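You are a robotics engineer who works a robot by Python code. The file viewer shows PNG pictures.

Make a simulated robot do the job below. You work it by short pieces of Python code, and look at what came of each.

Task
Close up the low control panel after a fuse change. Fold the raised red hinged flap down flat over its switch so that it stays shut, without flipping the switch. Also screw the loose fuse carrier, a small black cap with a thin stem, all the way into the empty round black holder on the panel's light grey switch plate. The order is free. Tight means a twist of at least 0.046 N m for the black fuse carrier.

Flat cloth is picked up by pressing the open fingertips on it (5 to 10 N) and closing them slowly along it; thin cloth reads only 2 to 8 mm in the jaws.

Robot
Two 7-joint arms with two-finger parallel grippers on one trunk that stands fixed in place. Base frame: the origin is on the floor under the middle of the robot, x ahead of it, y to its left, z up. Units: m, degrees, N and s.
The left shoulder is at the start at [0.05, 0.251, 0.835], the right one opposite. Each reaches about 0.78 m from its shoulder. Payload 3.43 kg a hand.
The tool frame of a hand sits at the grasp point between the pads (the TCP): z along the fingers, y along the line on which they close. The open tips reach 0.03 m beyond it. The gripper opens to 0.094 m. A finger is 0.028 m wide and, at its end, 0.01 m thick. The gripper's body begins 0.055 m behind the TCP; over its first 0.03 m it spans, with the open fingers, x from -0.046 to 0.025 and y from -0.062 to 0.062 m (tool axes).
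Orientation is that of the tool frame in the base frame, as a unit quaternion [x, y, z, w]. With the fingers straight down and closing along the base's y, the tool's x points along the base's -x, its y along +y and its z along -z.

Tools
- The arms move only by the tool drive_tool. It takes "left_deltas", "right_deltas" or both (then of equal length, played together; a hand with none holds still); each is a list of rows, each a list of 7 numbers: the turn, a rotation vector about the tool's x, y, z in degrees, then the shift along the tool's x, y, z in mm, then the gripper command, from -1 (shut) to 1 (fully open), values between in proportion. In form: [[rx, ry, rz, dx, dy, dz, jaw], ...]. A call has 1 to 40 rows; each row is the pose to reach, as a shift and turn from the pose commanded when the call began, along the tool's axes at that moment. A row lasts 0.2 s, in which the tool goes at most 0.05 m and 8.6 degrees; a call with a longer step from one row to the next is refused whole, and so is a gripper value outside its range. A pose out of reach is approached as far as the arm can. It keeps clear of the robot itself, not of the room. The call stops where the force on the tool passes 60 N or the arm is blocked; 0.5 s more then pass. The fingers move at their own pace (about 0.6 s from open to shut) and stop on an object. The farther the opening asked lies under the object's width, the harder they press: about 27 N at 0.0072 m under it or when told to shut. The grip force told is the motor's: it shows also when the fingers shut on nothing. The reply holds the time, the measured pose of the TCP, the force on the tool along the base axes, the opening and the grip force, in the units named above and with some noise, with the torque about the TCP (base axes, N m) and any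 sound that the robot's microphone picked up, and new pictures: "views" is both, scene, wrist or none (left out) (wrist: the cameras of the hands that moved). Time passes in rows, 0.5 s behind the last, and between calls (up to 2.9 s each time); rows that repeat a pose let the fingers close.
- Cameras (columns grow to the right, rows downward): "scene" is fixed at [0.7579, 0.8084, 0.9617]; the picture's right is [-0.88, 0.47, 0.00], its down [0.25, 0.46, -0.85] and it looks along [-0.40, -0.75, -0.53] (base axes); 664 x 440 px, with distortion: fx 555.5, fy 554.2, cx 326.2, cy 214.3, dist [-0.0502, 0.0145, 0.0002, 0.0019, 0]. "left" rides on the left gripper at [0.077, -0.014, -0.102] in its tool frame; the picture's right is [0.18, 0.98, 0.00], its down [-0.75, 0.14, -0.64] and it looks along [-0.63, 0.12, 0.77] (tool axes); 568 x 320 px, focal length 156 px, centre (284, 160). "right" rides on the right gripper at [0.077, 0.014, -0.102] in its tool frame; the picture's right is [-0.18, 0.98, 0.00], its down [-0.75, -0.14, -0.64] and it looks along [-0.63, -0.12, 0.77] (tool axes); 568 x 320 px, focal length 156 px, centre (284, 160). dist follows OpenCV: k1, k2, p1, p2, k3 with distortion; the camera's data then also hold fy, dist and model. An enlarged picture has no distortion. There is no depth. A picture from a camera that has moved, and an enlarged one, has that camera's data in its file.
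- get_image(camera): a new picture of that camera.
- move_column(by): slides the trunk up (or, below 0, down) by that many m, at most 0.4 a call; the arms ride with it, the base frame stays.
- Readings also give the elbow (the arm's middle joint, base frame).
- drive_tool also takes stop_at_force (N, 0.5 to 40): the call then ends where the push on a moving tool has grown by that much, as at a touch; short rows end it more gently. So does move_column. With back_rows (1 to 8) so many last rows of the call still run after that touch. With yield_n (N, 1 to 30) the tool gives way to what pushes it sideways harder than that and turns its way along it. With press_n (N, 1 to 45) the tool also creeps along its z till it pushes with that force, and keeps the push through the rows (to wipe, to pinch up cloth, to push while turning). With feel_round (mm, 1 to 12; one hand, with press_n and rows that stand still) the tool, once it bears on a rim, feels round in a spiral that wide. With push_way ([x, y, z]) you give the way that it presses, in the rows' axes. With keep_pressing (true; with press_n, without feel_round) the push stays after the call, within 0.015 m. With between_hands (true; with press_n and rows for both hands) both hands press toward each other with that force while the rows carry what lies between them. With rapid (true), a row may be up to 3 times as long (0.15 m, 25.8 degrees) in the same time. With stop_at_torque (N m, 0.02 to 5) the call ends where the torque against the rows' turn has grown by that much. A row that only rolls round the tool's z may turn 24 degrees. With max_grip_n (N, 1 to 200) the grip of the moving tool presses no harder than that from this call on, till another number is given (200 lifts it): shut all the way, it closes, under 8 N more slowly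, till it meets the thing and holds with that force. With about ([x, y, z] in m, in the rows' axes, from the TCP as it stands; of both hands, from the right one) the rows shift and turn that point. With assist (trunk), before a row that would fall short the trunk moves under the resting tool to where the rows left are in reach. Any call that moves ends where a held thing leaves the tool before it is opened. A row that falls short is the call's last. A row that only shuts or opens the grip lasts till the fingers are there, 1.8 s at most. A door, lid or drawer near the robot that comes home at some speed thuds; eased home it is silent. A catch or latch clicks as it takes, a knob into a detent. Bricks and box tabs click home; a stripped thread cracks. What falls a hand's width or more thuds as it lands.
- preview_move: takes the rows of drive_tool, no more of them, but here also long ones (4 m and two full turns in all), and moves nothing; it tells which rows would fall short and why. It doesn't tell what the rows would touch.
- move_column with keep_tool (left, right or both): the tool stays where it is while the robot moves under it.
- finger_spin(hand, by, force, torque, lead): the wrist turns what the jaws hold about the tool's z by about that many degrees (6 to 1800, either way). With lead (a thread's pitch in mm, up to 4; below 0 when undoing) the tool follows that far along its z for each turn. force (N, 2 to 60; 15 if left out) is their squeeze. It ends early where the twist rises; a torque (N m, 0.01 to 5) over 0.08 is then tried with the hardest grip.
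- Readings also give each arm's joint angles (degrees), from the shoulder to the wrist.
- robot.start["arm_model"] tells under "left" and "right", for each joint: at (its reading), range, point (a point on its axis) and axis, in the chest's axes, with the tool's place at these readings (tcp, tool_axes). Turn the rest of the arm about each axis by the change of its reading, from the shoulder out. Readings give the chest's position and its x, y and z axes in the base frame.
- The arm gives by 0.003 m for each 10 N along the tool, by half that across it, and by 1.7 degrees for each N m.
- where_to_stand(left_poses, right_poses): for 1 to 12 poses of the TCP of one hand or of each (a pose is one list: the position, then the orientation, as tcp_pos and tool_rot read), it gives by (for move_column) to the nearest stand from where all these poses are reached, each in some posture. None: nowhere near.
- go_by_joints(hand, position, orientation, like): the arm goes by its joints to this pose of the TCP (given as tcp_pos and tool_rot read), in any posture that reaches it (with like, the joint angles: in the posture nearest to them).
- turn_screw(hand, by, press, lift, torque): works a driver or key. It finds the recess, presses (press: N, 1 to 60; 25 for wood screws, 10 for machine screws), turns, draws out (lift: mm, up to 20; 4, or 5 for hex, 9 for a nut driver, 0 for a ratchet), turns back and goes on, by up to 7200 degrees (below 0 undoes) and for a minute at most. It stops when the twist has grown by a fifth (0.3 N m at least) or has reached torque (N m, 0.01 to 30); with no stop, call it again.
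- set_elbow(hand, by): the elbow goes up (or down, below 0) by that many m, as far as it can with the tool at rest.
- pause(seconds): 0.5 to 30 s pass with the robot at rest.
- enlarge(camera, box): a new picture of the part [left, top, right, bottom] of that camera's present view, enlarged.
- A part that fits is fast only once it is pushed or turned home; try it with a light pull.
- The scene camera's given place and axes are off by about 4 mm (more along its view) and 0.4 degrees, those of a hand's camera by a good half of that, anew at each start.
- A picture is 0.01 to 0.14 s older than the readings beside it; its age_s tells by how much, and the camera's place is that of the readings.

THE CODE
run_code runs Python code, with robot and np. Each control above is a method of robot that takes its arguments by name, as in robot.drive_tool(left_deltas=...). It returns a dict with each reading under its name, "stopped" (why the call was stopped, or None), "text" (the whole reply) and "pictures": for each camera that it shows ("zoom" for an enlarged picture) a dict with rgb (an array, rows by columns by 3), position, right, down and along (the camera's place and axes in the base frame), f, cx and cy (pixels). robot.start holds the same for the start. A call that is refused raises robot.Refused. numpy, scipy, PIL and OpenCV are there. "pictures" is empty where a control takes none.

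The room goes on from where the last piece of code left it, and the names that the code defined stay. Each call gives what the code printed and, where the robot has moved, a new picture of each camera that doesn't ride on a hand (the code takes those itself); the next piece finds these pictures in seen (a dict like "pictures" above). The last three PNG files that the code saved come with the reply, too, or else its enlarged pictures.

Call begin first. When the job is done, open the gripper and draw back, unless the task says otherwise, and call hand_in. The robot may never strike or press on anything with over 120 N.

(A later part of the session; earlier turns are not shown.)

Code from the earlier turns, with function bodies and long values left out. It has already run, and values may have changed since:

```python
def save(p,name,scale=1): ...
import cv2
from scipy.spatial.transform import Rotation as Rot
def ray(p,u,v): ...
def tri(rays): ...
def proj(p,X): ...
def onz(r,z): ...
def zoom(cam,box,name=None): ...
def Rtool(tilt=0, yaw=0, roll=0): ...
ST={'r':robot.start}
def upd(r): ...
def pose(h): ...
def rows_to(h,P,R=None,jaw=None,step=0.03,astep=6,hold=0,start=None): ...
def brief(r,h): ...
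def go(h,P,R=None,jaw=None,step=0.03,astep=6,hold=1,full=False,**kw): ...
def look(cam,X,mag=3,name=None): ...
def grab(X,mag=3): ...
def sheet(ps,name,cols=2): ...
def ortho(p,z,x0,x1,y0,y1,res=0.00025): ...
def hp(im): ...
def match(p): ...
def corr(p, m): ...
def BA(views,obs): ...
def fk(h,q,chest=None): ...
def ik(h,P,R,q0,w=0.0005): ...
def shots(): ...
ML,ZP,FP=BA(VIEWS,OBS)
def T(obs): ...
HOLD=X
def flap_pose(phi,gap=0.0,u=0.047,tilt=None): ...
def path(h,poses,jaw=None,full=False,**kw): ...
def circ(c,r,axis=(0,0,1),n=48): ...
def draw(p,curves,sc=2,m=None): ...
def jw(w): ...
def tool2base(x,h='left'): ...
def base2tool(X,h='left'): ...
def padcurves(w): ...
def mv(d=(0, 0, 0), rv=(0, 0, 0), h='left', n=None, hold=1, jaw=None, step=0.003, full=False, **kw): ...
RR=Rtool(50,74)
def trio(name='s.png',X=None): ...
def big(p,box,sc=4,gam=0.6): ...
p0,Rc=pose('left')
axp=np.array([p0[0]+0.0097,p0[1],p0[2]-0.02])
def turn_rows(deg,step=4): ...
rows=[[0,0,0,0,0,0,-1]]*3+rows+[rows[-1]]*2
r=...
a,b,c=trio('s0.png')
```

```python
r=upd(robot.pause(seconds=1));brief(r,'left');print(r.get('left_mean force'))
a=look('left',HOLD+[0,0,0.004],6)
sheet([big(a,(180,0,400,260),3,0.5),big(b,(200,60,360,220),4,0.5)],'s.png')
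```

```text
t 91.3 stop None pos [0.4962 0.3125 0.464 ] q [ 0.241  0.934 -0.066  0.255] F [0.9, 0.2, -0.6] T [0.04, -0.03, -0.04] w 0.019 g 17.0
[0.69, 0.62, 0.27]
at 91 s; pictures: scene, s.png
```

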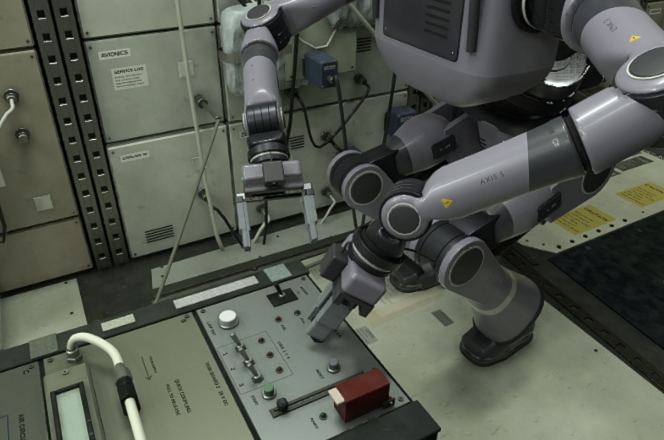

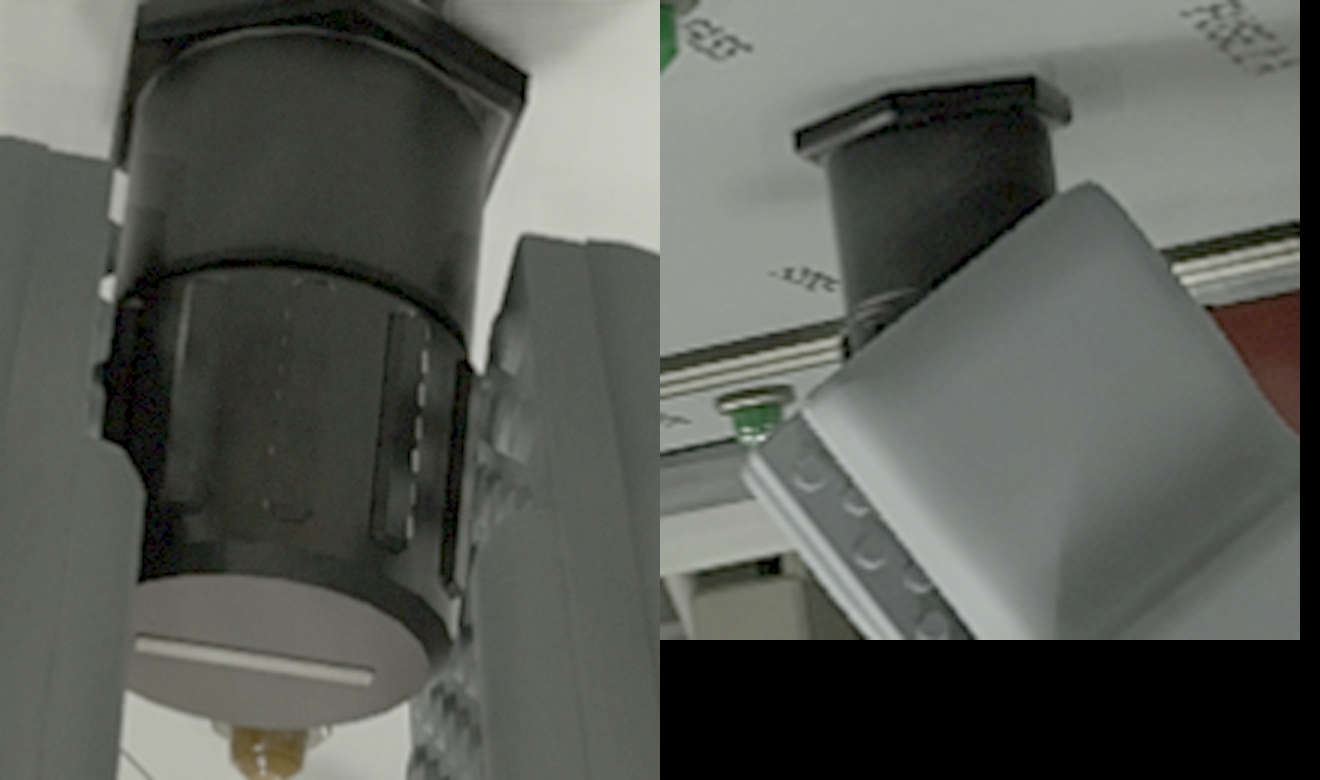

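```python
mv(jaw=jw(0.034),hold=5)
a1=look('left',HOLD+[0,0,0.004],6)
mv([0,0,0.04],step=0.004,hold=2,stop_at_force=4)
a,b,c=trio('s0.png')
sheet([big(a1,(180,0,400,260),3,0.5),big(b,(200,60,360,220),4,0.5)],'s.png')
```

```text
t 92.9 stop None pos [0.4962 0.3125 0.464 ] q [ 0.241  0.934 -0.066  0.255] F [0.3, 1.6, 0.3] T [0.02, -0.02, 0.01] w 0.0338 g 0.1
    [('mean', [0.2, 0.01, 0.04])]
t 95.5 stop None pos [0.4959 0.3121 0.5029] q [ 0.241  0.934 -0.066  0.255] F [-0.3, 0.5, -0.5] T [-0.01, 0.0, 0.0] w 0.0338 g 0.1
    [('mean', [0.37, 0.1, 0.1])]
at 96 s; pictures: scene, s0.png, s.png
```

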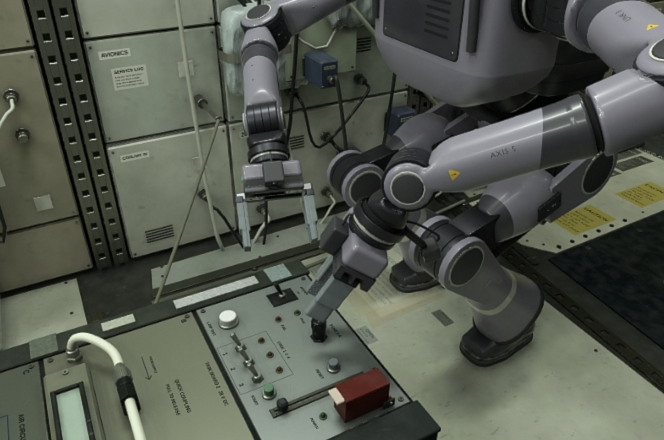

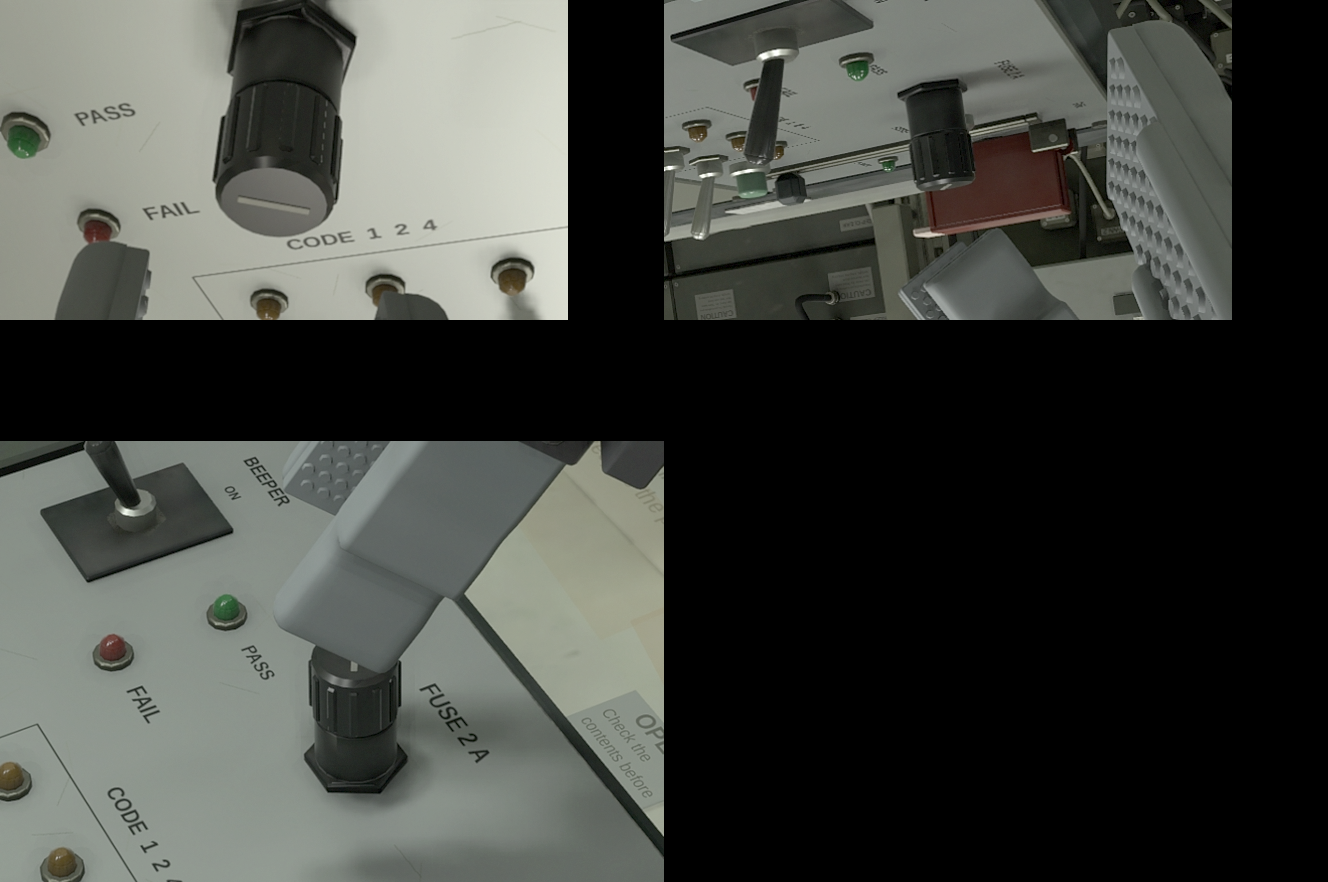

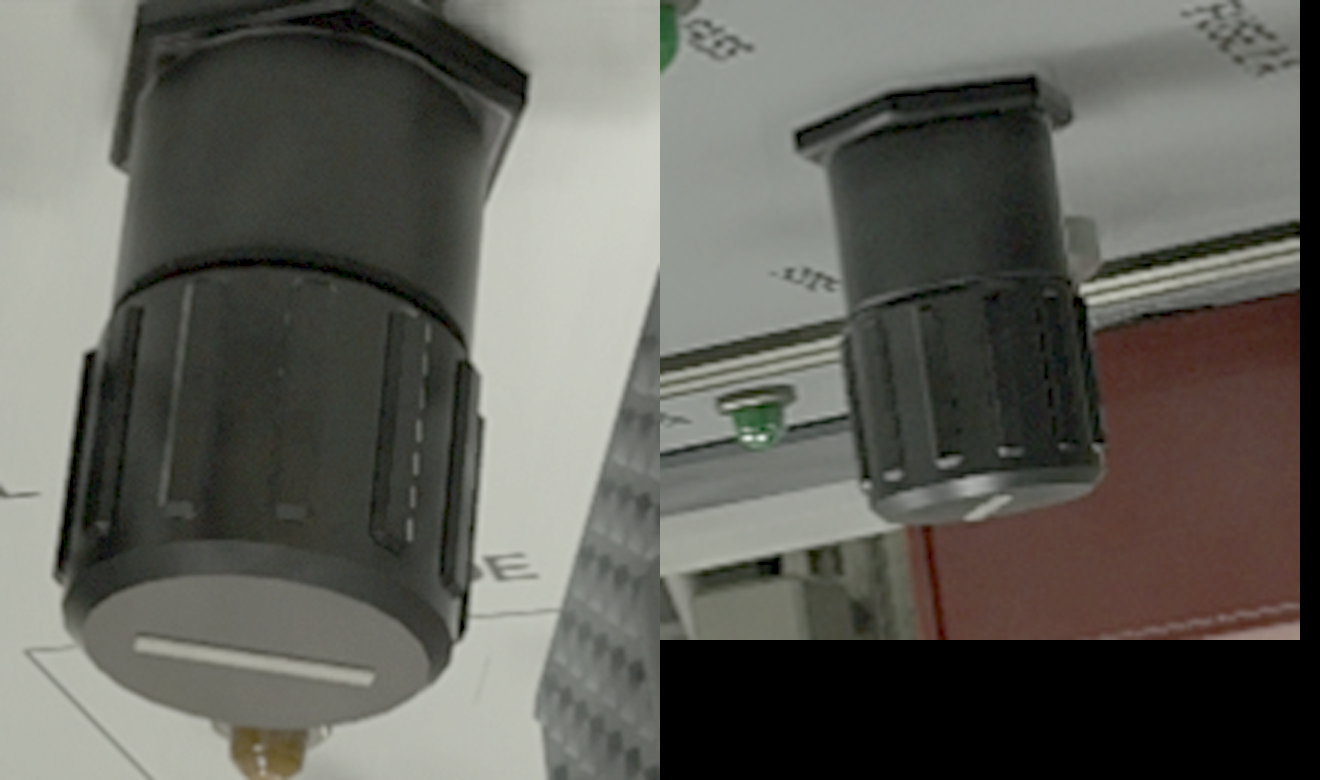

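```python
RV=Rtool(0,-29)
go('left',[HOLD[0],HOLD[1],0.505],RV,step=0.01,astep=4,hold=2)
mv([0,0,-0.017],step=0.003,hold=2,stop_at_force=3)
print(ST['r']['text'])
a,b,c=trio('s0.png',HOLD+[0,0,0.012])
```

```text
t 97.6 stop None pos [0.5038 0.3082 0.5048] q [ 0.25   0.968 -0.003  0.001] F [-1.0, -0.3, 0.4] T [-0.01, 0.0, 0.01] w 0.0338 g 0.1
t 99.4 stop None pos [0.5037 0.3085 0.4884] q [ 0.25   0.968 -0.003  0.002] F [-0.2, 0.0, 0.0] T [0.01, 0.01, -0.01] w 0.0338 g 0.0
    [('mean', [0.58, -0.02, 0.04])]
t: 99.4
left_tcp_pos: [0.5037, 0.3085, 0.4884]
left_tool_rot: [0.25, 0.968, -0.003, 0.002]
left_wrist_force: [-0.2, 0.0, 0.0]
left_mean force: [0.58, -0.02, 0.04]
left_wrist_torque: [0.01, 0.01, -0.01]
left_grip_width: 0.0338
left_gripper_force: 0.0
left_joint angles: [86.5, 44.4, -110.8, 79.5, 92.0, -66.4, 6.1]
left_elbow: [0.2747, 0.445, 0.7941]
right_tcp_pos: [0.477, 0.12, 0.4851]
right_tool_rot: [-0.544, 0.725, 0.253, 0.338]
right_wrist_force: [0.5, -0.1, -0.1]
right_mean force: [0.12, -0.22, -0.37]
right_wrist_torque: [-0.04, -0.01, -0.04]
right_grip_width: 0.0939
right_gripper_force: 0.0
right_joint angles: [67.6, 7.5, -98.5, 72.6, 79.3, -23.5, -10.0]
right_elbow: [0.3235, -0.2681, 0.6951]
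left joints allow a turn about the tool's z of: [170.0, -160.0]
trunk travel left (down, up): [-0.028, 0.404]
chest position: [-0.0, -0.0, 0.8113]
chest axes: [[1.0, 0.0, 0.0], [0.0, 1.0, 0.0], [0.0, 0.0, 1.0]]
at 99 s; pictures: scene, s0.png
```

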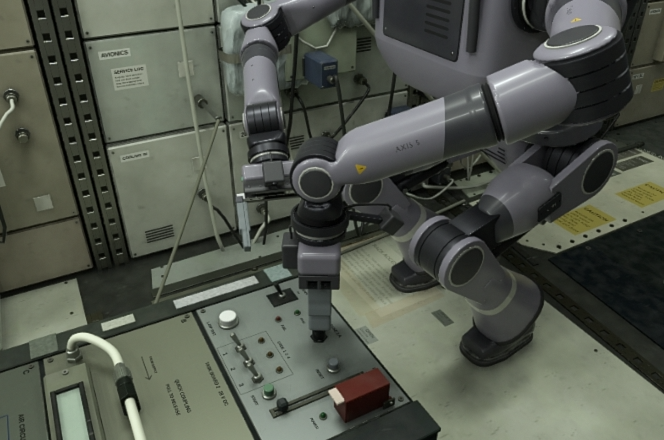

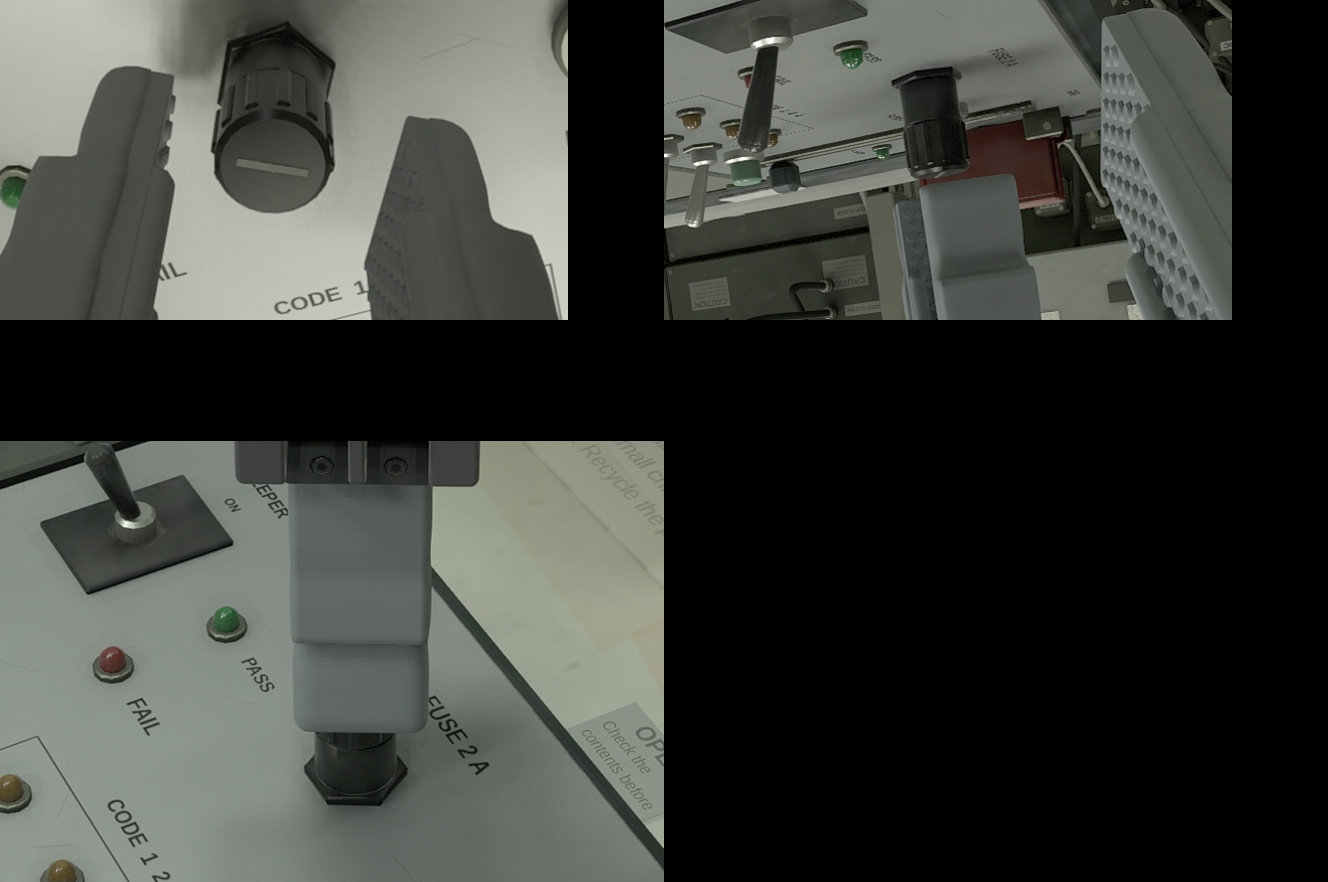

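```python
for z in [0.451,0.453,0.455]: print(z,base2tool(onz(ray(corr(a,ML),272.5,168),z))*1000)
mv([0.0008,-0.0004,-0.018],step=0.002,hold=2,stop_at_force=3)
a,b,c=trio('s0.png',HOLD+[0,0,0.012])
```

```text
0.451 [-2.7462  0.5007 37.4133]
0.453 [-1.6157  0.3273 35.408 ]
0.455 [-0.4852  0.1539 33.4027]
t 102.0 stop None pos [0.5054 0.3088 0.4693] q [ 0.25   0.968 -0.003  0.002] F [0.3, 0.0, -0.1] T [-0.01, 0.02, 0.0] w 0.0338 g 0.1
    [('mean', [-0.06, 0.29, -0.29])]
at 102 s; pictures: scene, s0.png
```

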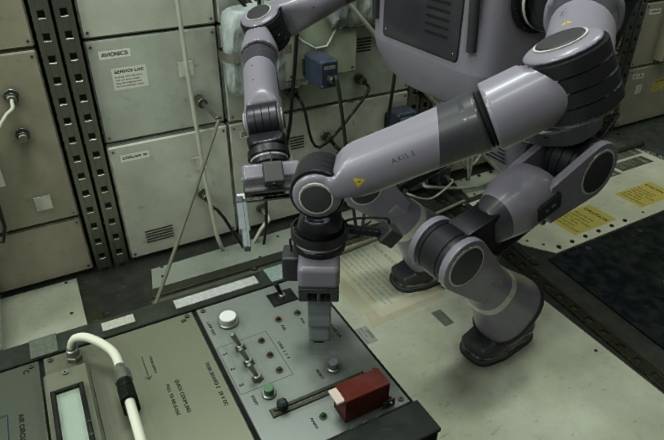

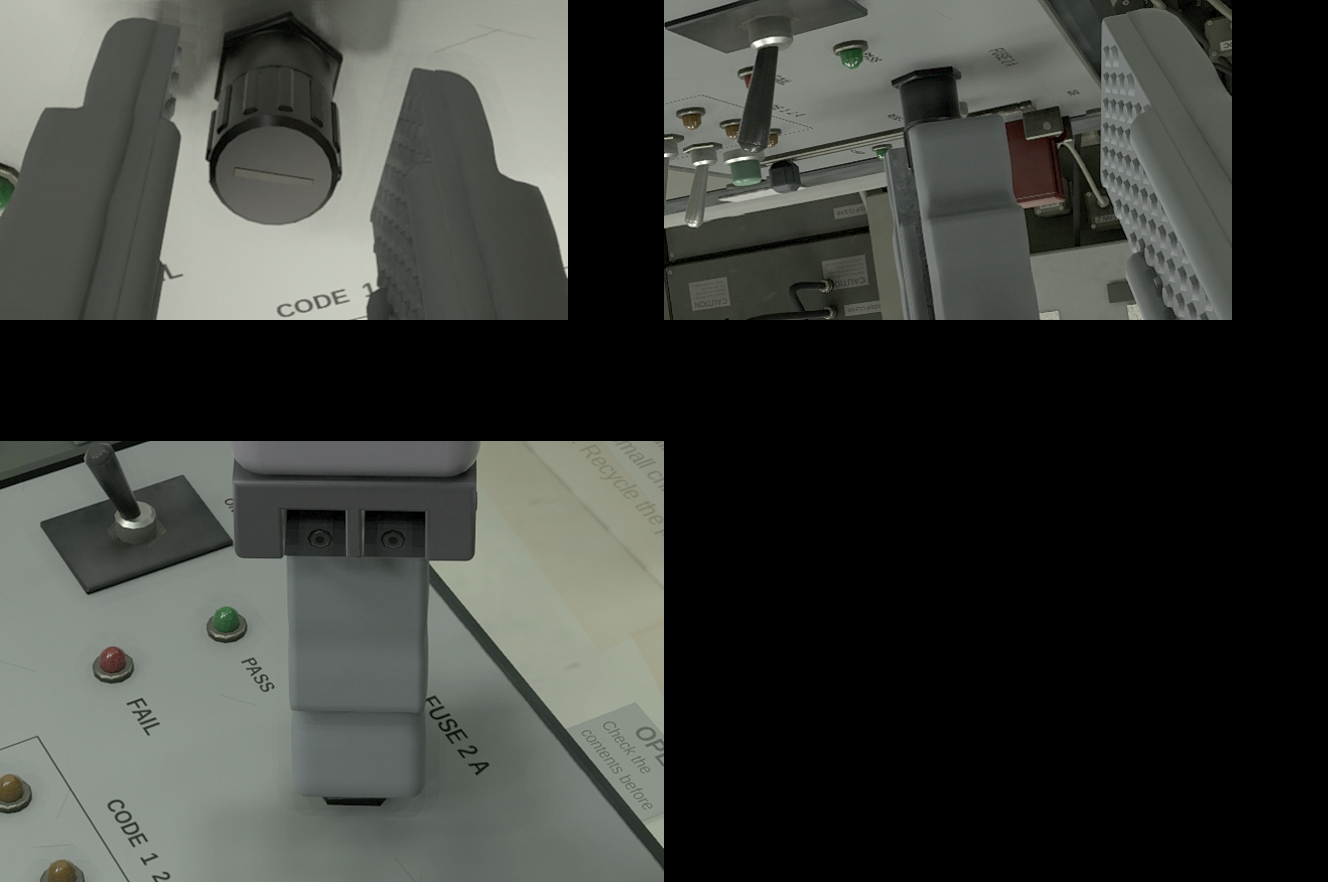

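```python
o=base2tool(onz(ray(corr(a,ML),273,176),0.454));print(o*1000)
d=pose('left')[1].apply([0,o[1],0]);print(d)
mv(d,n=1,hold=3,jaw=jw(0.026))
a=look('left',HOLD+[0,0,0.012],6)
mv(jaw=-1,hold=9,max_grip_n=8)
a2=look('left',HOLD+[0,0,0.012],6);b=look('right',HOLD+[0,0,0.012],6)
sheet([big(a,(150,0,420,260),2),big(a2,(150,0,420,260),2),big(b,(200,50,360,180),4)],'s.png',3)
```

```text
[-0.3585 -0.6037 15.3052]
[-0.0003 -0.0005  0.    ]
t 103.4 stop None pos [0.505  0.309  0.4698] q [ 0.251  0.968 -0.002 -0.002] F [-0.1, 0.5, 0.3] T [-0.03, -0.01, 0.02] w 0.026 g 0.0
    [('mean', [0.14, 0.22, 0.27])]
t 106.2 stop None pos [0.5055 0.3078 0.4701] q [ 0.251  0.968 -0.001 -0.001] F [0.2, -0.6, -0.8] T [-0.02, 0.03, 0.01] w 0.0187 g 7.4
    [('mean', [0.07, -0.06, 0.03])]
at 106 s; pictures: scene, s.png
```

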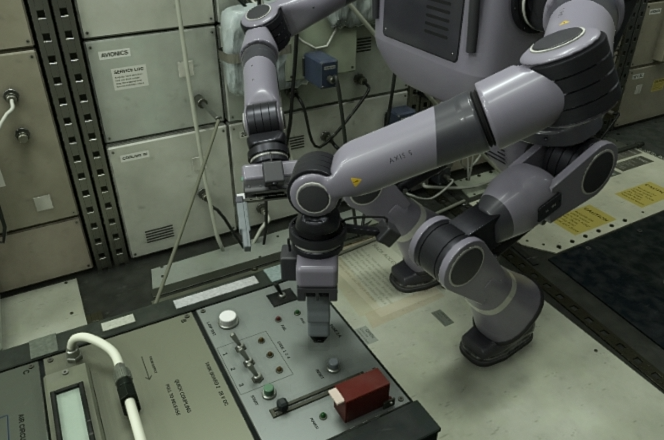

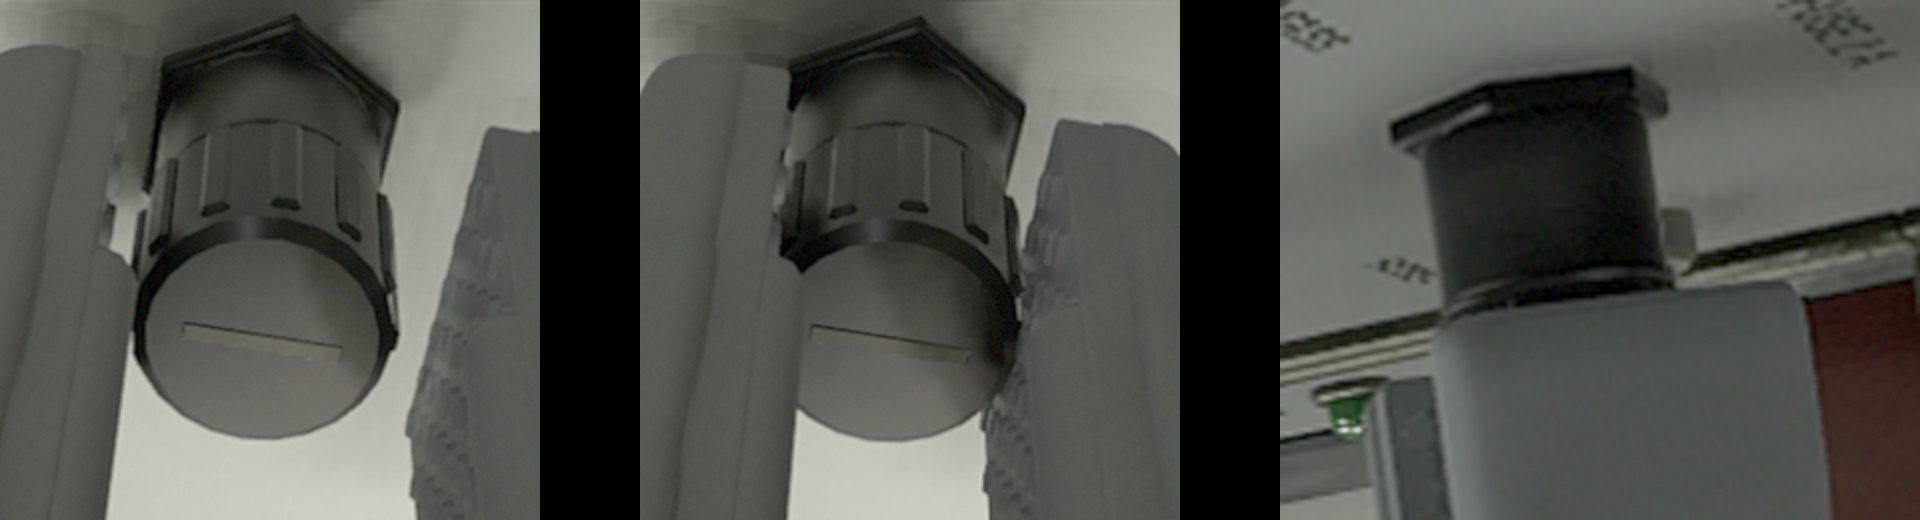

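```python
r=upd(robot.finger_spin(hand='left',by=90,force=10,torque=0.06,lead=1));print(r['text'])
a=look('left',HOLD+[0,0,0.012],6);b=look('right',HOLD+[0,0,0.012],6)
def slot(a): 
    im=ortho(corr(a,ML),0.4535,HOLD[0]-0.02,HOLD[0]+0.02,HOLD[1]-0.02,HOLD[1]+0.02,0.0001)
    return (255*(im/255.)**0.6).astype(np.uint8)
sheet([slot(a2),slot(a),big(b,(200,50,360,180),3)],'s.png',3)
```

```text
t: 119.2
left_tcp_pos: [0.5052, 0.3073, 0.4694]
left_tool_rot: [0.857, 0.516, 0.0, -0.001]
left_wrist_force: [-0.7, 0.1, 0.3]
left_mean force: [0.32, -0.13, 0.13]
left_wrist_torque: [0.01, -0.04, 0.02]
left_grip_width: 0.03
left_gripper_force: 0.0
left_joint angles: [82.3, 43.3, -107.6, 77.0, 89.6, -66.6, -83.4]
left_elbow: [0.2762, 0.4399, 0.7747]
right_tcp_pos: [0.477, 0.1201, 0.4851]
right_tool_rot: [-0.544, 0.725, 0.253, 0.338]
right_wrist_force: [0.1, 0.4, -0.1]
right_mean force: [0.04, 0.15, -0.32]
right_wrist_torque: [-0.04, 0.02, 0.0]
right_grip_width: 0.0939
right_gripper_force: 0.2
right_joint angles: [67.7, 7.5, -98.4, 72.7, 79.3, -23.6, -9.9]
right_elbow: [0.3235, -0.2681, 0.6951]
trunk travel left (down, up): [-0.027, 0.405]
chest position: [-0.0005, 0.0006, 0.8125]
chest axes: [[1.0, 0.0, 0.0], [0.0, 1.0, 0.0], [0.0, 0.0, 1.0]]
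fingers rolled: 62.0
strokes: 3
stopped: the twist at the wrist rose to the torque asked for
at 119 s; pictures: scene, s.png
```

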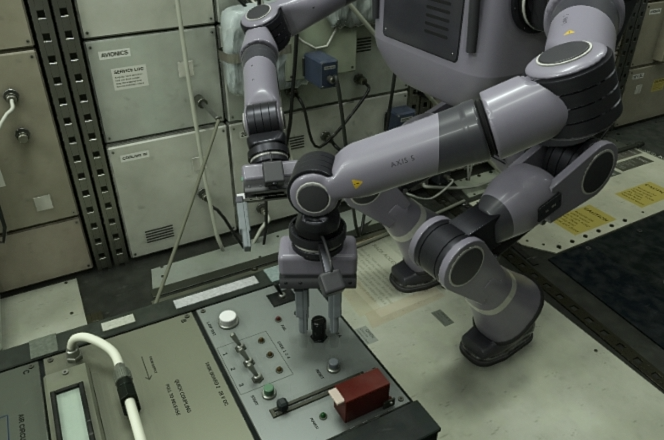

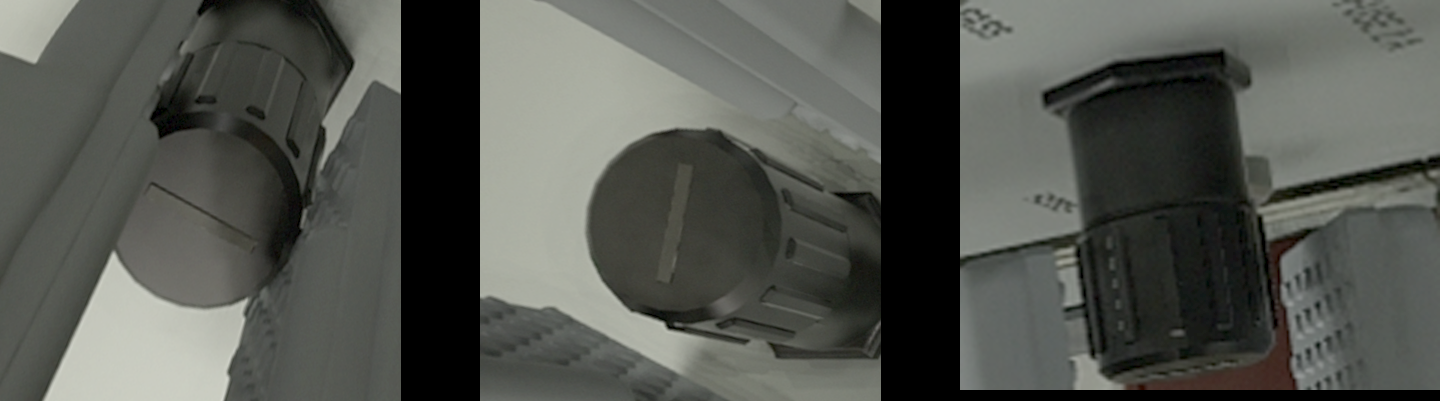

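```python
import time;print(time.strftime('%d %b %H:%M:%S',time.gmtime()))
def avg(n=12):
    Ts=[];Fs=[]
    for i in range(n):
        r=upd(robot.pause(seconds=0.5));Ts.append(r['left_wrist_torque']);Fs.append(r['left_wrist_force'])
    return np.mean(Ts,0),np.std(Ts,0)/np.sqrt(n),np.mean(Fs,0)
def yaw():
    x=pose('left')[1].apply([-1,0,0]);return np.degrees(np.arctan2(x[1],x[0]))
print('open',*avg(24),yaw())
mv(jaw=-1,hold=10,max_grip_n=10)
print('shut',*avg(24),yaw())
a3=look('left',HOLD+[0,0,0.012],6);b=look('right',HOLD+[0,0,0.012],6)
sheet([slot(a3),big(b,(200,50,360,180),3)],'s.png',2)
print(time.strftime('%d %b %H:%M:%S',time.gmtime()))
```

```text
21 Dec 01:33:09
open [ 0.0029 -0.0008 -0.0071] [0.0034 0.0044 0.0032] [ 0.0875  0.0208 -0.075 ] -117.89572916982725
t 135.2 stop None pos [0.5052 0.3073 0.4694] q [ 0.857  0.516  0.    -0.001] F [0.8, -0.4, -0.8] T [-0.01, 0.01, 0.0] w 0.0188 g 7.8
    [('mean', [0.07, 0.06, 0.08])]
shut [-0.0021 -0.0037 -0.005 ] [0.004  0.0043 0.0037] [0.1792 0.05   0.0333] -117.89572916982725
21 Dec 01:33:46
at 147 s; pictures: scene, s.png
```

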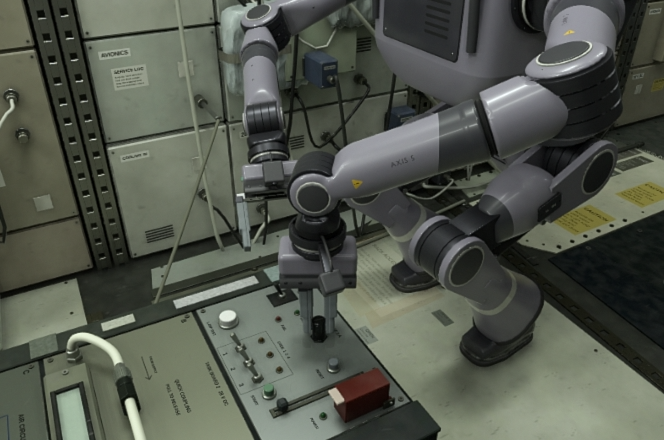

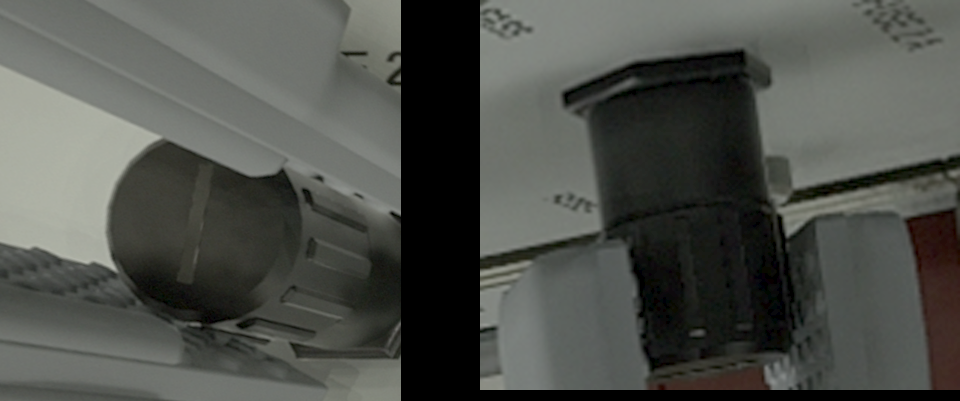

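```python
SL=[slot(a3)]
for i in range(6):
    r=upd(robot.drive_tool(left_deltas=[[0,0,0.75,0,0,0,-1],[0,0,1.5,0,0,0,-1]],views='none'))
    Tm,Te,Fm=avg(8)
    print(i,round(yaw(),1),'Tz',round(Tm[2],3),'+-',round(Te[2],3),Fm,ST['r']['left_grip_width'],[l for l in r['text'].split('\n') if 'heard' in l or 'stopped' in l])
    if abs(Tm[2])>0.062: break
SL.append(slot(look('left',HOLD+[0,0,0.012],6)))
sheet(SL,'s.png',2)
```

```text
0 -119.5 Tz 0.011 +- 0.011 [-0.2625 -0.1625 -0.0625] 0.0188 []
1 -121.1 Tz 0.032 +- 0.007 [ 0.025   0.0625 -0.025 ] 0.0188 []
2 -122.4 Tz 0.069 +- 0.005 [-0.0125  0.275   0.3375] 0.0188 []
at 162 s; pictures: scene, s.png
```

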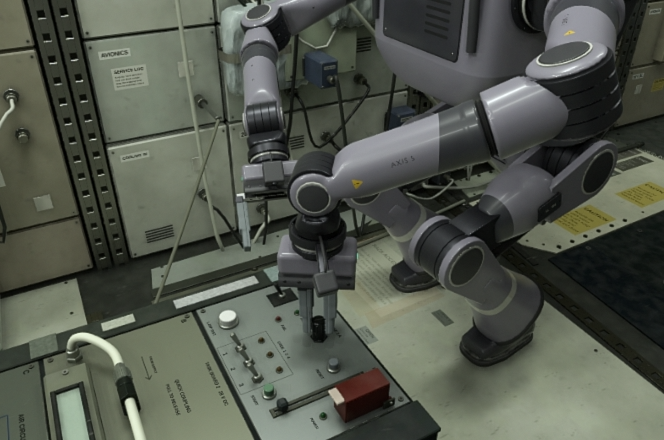

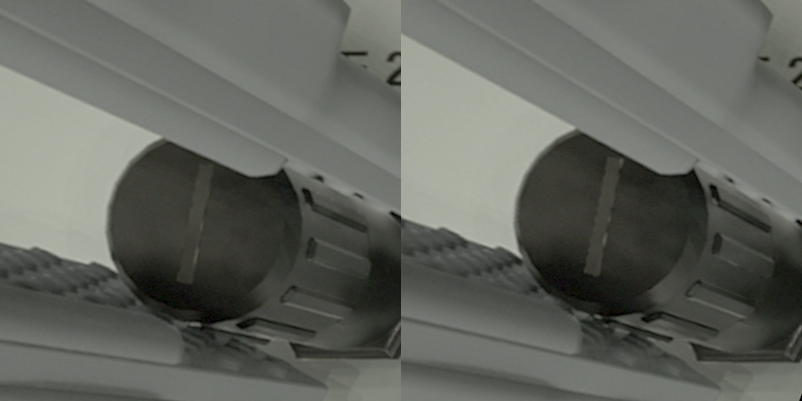

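```python
print('held',*avg(20))
mv(jaw=jw(0.028),hold=5)
mv(jaw=-1,hold=10,max_grip_n=10)
mv([0,0,0.002],n=5,hold=3,stop_at_force=4)
b1=look('right',HOLD+[0,0,0.012],6)
print('pull',*avg(3))
mv(jaw=jw(0.034),hold=5)
mv([0,0,0.04],step=0.005,hold=2)
a,b,c=trio('s0.png',HOLD+[0,0,0.004])
sheet([big(b1,(200,50,360,200),4,0.5),big(b,(200,60,360,210),4,0.5),slot(a)],'s.png',3)
```

```text
held [0.003 0.005 0.033] [0.0039 0.0032 0.0057] [-0.085 -0.26  -0.065]
t 173.8 stop None pos [0.5052 0.3073 0.4694] q [ 0.876  0.482  0.    -0.001] F [0.5, -0.2, 0.9] T [0.04, 0.04, 0.0] w 0.028 g 0.0
    [('mean', [0.16, -0.02, -0.19])]
t 177.3 stop None pos [0.5052 0.3073 0.4694] q [ 0.876  0.482  0.    -0.001] F [-0.3, -0.1, -0.6] T [0.03, -0.01, 0.0] w 0.0188 g 8.7
    [('mean', [-0.01, -0.13, 0.06])]
t 179.0 stop stopped in row 6 (left hand): the force on the tool changed by as much as was asked; the commanded pose now lies on the row's line, as far along as the tool got pos [0.5052 0.3073 0.4694] q [ 0.876  0.482 -0.001 -0.001] F [-0.5, 0.9, -0.3] T [-0.03, 0.02, 0.04] w 0.0188 g 8.4
pull [ 0.01    0.0167 -0.0233] [0.0047 0.0072 0.0144] [-0.1     0.0333  0.    ]
t 182.4 stop None pos [0.5052 0.3073 0.4694] q [ 0.876  0.482 -0.001 -0.001] F [-0.1, -0.4, -0.5] T [-0.01, -0.01, 0.04] w 0.0341 g 0.0
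    [('mean', [-0.07, 0.12, -0.08])]
t 184.5 stop None pos [0.5059 0.3095 0.5089] q [ 0.876  0.482 -0.001 -0.001] F [-0.3, -0.2, -0.3] T [-0.01, -0.04, 0.0] w 0.0341 g 0.0
    [('mean', [-0.51, 0.25, -0.18])]
at 185 s; pictures: scene, s0.png, s.png
```

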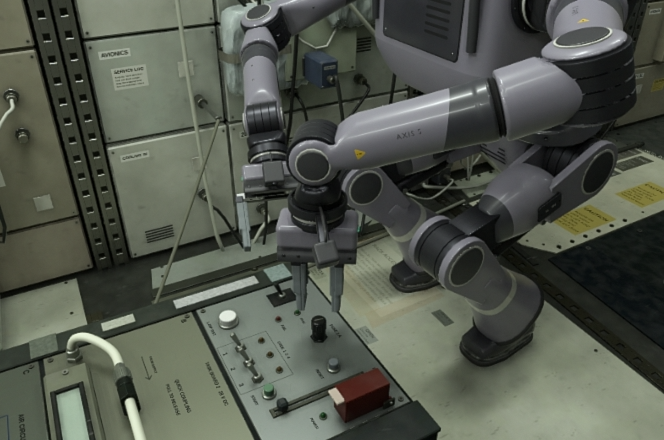

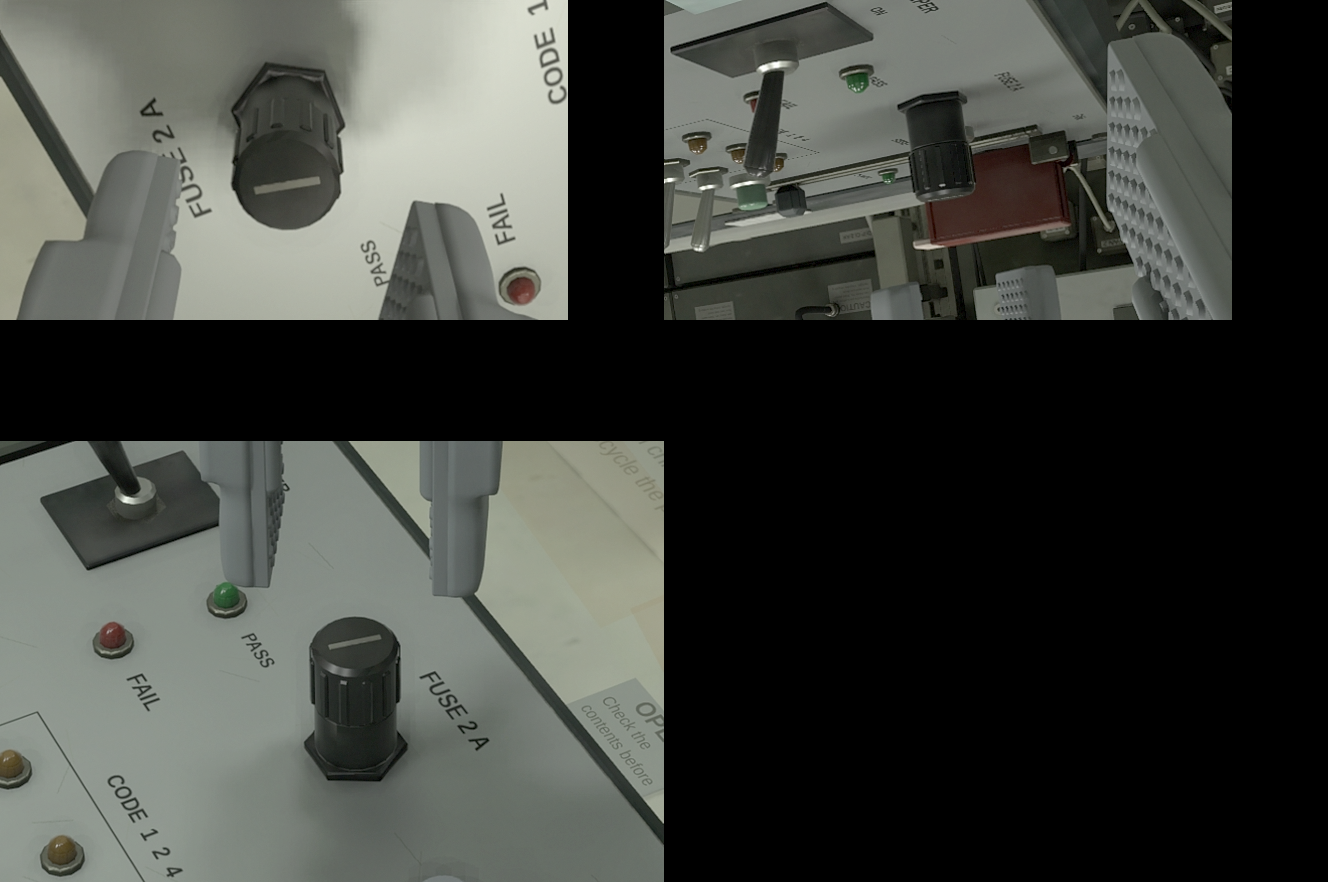

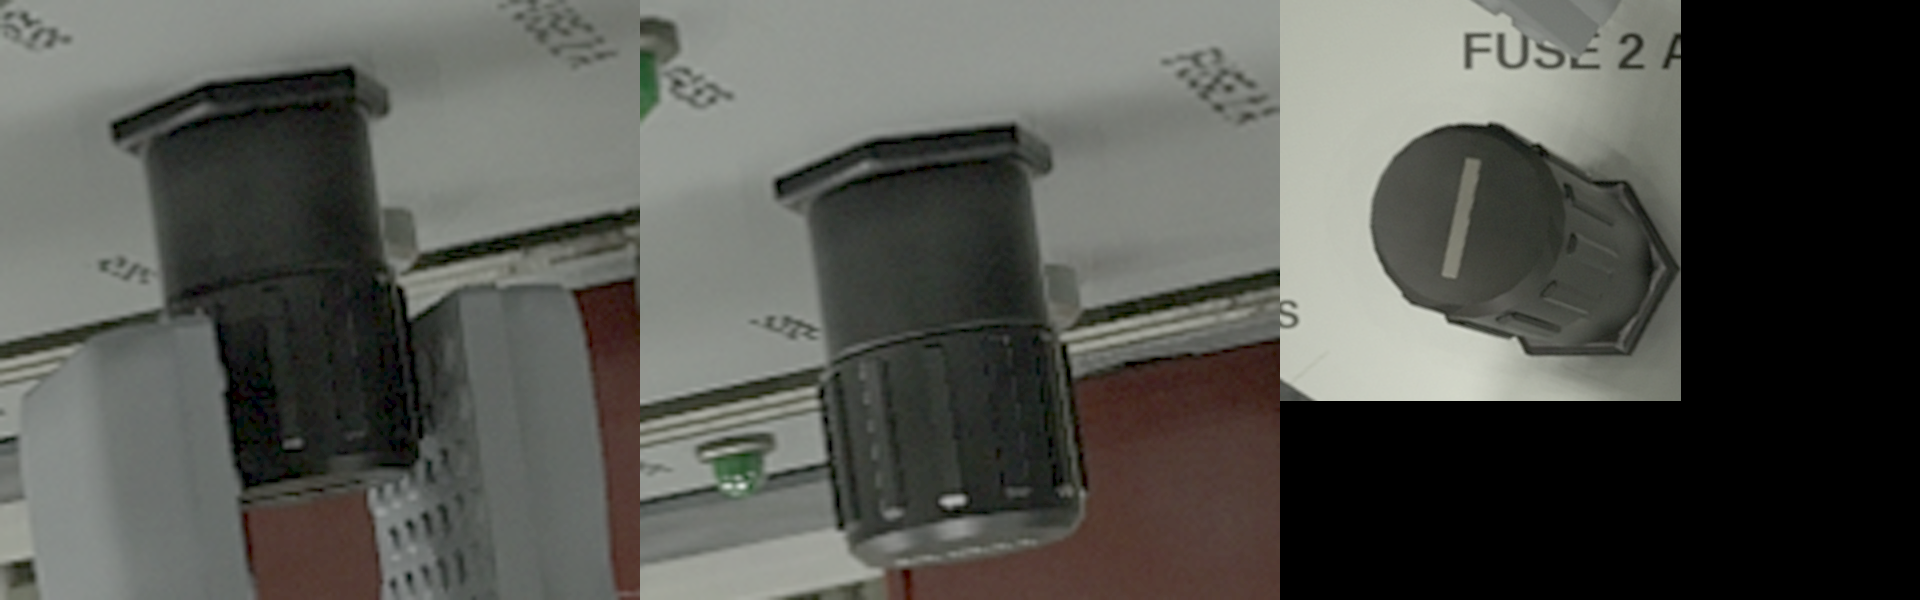

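```python
def slotang(a):
    im=ortho(corr(a,ML),0.4535,HOLD[0]-0.02,HOLD[0]+0.02,HOLD[1]-0.02,HOLD[1]+0.02,0.0001)
    g=im.astype(np.float32).mean(2)
    h=cv2.GaussianBlur(g,(0,0),2)-cv2.GaussianBlur(g,(0,0),12)
    best=None
    for ang in np.arange(85,150,1.0):
        M=cv2.getRotationMatrix2D((200,215),ang,1);w=cv2.warpAffine(h,M,(400,400))
        s=cv2.blur(w,(90,11))[190:240,175:225];j,i=np.unravel_index(s.argmax(),s.shape)
        if best is None or s.max()>best[0]:best=(s.max(),ang,i+175,j+190,w)
    _,ang,i,j,w=best
    xs=np.arange(i-42,i+43);seg=np.clip(w[j-14:j+15,xs],0,None)
    cy=(seg*np.arange(-14,15)[:,None]).sum(0)/seg.sum(0)
    return round(ang+np.degrees(np.arctan(np.polyfit(xs,cy,1)[0])),1)
print('earlier',slotang(a3),'now',slotang(a))
mv([-0.0005,-0.001,-0.039],step=0.004,hold=3,stop_at_force=3)
a=look('left',HOLD+[0,0,0.012],6);print(slotang(a))
mv(jaw=-1,hold=10,max_grip_n=15)
a=look('left',HOLD+[0,0,0.012],6);print(slotang(a));b=look('right',HOLD+[0,0,0.012],6)
print(*avg(8))
sheet([slot(a),big(b,(200,50,360,180),3)],'s.png',2)
```

```text
earlier 99.1 now 101.9
t 187.3 stop None pos [0.5047 0.3068 0.4702] q [ 0.876  0.482 -0.001 -0.001] F [0.3, -0.5, -0.5] T [-0.01, 0.0, -0.01] w 0.0341 g 0.0
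    [('mean', [-0.1, 0.17, 0.13])]
101.8
t 190.5 stop None pos [0.5045 0.3069 0.4701] q [ 0.876  0.482 -0.001 -0.001] F [-0.1, -0.2, -0.9] T [-0.03, 0.0, -0.01] w 0.0185 g 13.4
    [('mean', [-0.15, 0.05, 0.12])]
101.2
[-0.0012  0.0037  0.01  ] [0.0087 0.0053 0.005 ] [-0.325   0.225   0.0875]
at 195 s; pictures: scene, s.png
```

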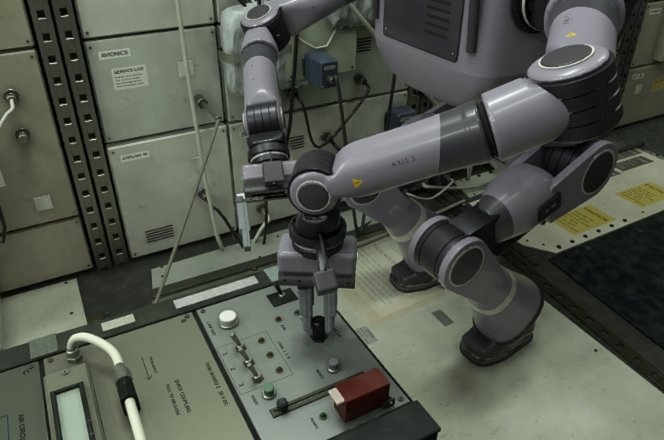

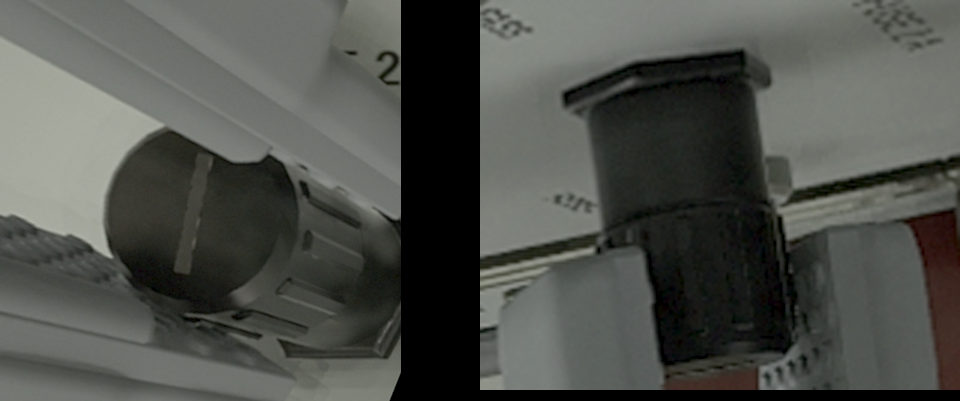

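```python
def steps(n,d=1.5,lim=0.08,k=8):
    for i in range(n):
        r=upd(robot.drive_tool(left_deltas=[[0,0,d/2,0,0,0,-1],[0,0,d,0,0,0,-1]],views='none'))
        t0=r['left_wrist_torque'][2]
        Tm,Te,Fm=avg(k)
        a=look('left',HOLD+[0,0,0.012],6)
        print(i,'hand',round(-yaw(),1),'slot',slotang(a),'T0',t0,'Tz',round(Tm[2],3),'+-',round(Te[2],3),Fm,ST['r']['left_grip_width'],[l for l in r['text'].split('\n') if 'heard' in l or 'stopped' in l])
        if abs(Tm[2])>lim: break
    return a
a=steps(6,1.5,0.072)
sheet([slot(a)],'s.png',1)
```

```text
0 hand 123.8 slot 101.3 T0 0.15 Tz 0.115 +- 0.006 [-0.325  -0.2     0.1625] 0.0185 []
at 199 s; pictures: scene, s.png
```

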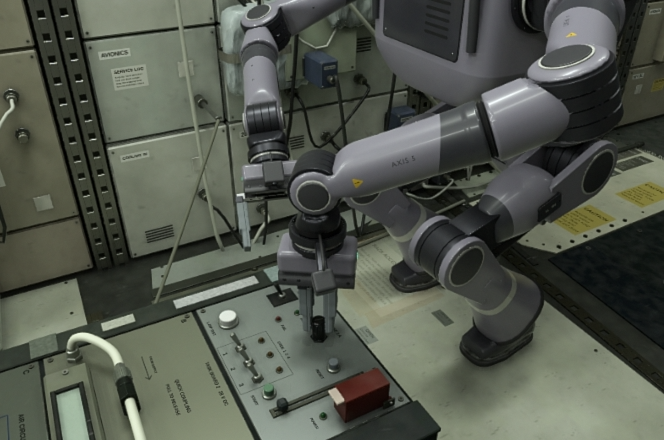

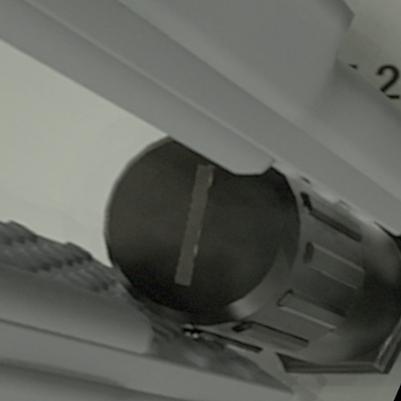

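```python
mv(jaw=jw(0.036),hold=5)
mv([0,0,0.04],step=0.005,hold=2)
a=look('left',HOLD+[0,0,0.012],6);print('slot',slotang(a))
b=look('right',HOLD+[0,0,0.004],6)
mv([0,0,0.08],step=0.02,hold=1,jaw=1)
go('right',pose('right')[0]+[0,0,0.06],RR,step=0.015,hold=0)
go('right',[0.44,0.03,0.64],RR,step=0.02,hold=1)
go('left',[0.42,0.36,0.66],Rtool(0),astep=7,hold=2)
print(ST['r']['text'])
zoom('scene',[180,250,460,440],'z.png')
zoom('scene',[295,310,415,430],'z2.png')
sheet([slot(a),big(b,(200,60,440,260),3,0.55)],'s.png',2)
```

```text
t 200.9 stop None pos [0.5045 0.3069 0.4701] q [ 0.882  0.471 -0.002  0.   ] F [-0.4, -0.4, 0.4] T [-0.02, -0.01, -0.01] w 0.0357 g 0.0
    [('mean', [-0.08, 0.03, 0.04])]
t 203.0 stop None pos [0.5051 0.3075 0.5101] q [ 0.882  0.471 -0.002  0.   ] F [0.2, 0.6, -0.4] T [0.01, -0.02, -0.03] w 0.0357 g 0.2
    [('mean', [0.02, 0.27, -0.02])]
slot 102.0
t 204.3 stop None pos [0.5039 0.3086 0.5906] q [0.882 0.472 0.001 0.001] F [0.3, -0.4, -0.7] T [0.01, -0.01, -0.02] w 0.094 g 0.0
t 205.5 stop None pos [0.4777 0.1202 0.543 ] q [-0.544  0.725  0.253  0.338] F [0.6, 1.2, 1.0] T [0.0, -0.01, 0.01] w 0.0939 g 0.1
t 207.3 stop None pos [0.4397 0.0295 0.6431] q [-0.546  0.723  0.254  0.337] F [-0.4, -0.3, -1.0] T [0.01, 0.0, 0.02] w 0.0939 g 0.0
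t 211.5 stop None pos [0.4209 0.3582 0.6615] q [0.003 1.    0.003 0.   ] F [0.0, -0.5, 0.0] T [-0.02, 0.01, 0.02] w 0.094 g 0.1
t: 211.5
left_tcp_pos: [0.4209, 0.3582, 0.6615]
left_tool_rot: [0.003, 1.0, 0.003, 0.0]
left_wrist_force: [0.0, -0.5, 0.0]
left_mean force: [-0.39, -0.28, 0.51]
left_wrist_torque: [-0.02, 0.01, 0.02]
left_grip_width: 0.094
left_gripper_force: 0.1
left_joint angles: [107.9, 66.8, -104.5, 105.3, 97.0, -90.3, 37.3]
left_elbow: [0.1805, 0.5174, 0.8457]
right_tcp_pos: [0.4398, 0.0299, 0.6432]
right_tool_rot: [-0.546, 0.723, 0.254, 0.337]
right_wrist_force: [0.6, 0.7, 0.3]
right_mean force: [-0.08, 0.19, -0.16]
right_wrist_torque: [-0.03, 0.01, 0.0]
right_grip_width: 0.0939
right_gripper_force: 0.1
right_joint angles: [84.1, 30.6, -91.9, 107.1, 80.2, -36.9, 4.5]
right_elbow: [0.3172, -0.3843, 0.7822]
left joints allow a turn about the tool's z of: [210.0, -130.0]
trunk travel left (down, up): [-0.027, 0.405]
chest position: [0.0002, 0.0006, 0.8115]
chest axes: [[1.0, 0.0, 0.0], [0.0, 1.0, 0.0], [0.0, 0.0, 1.0]]
at 211 s; pictures: scene, z.png, z2.png, s.png
```

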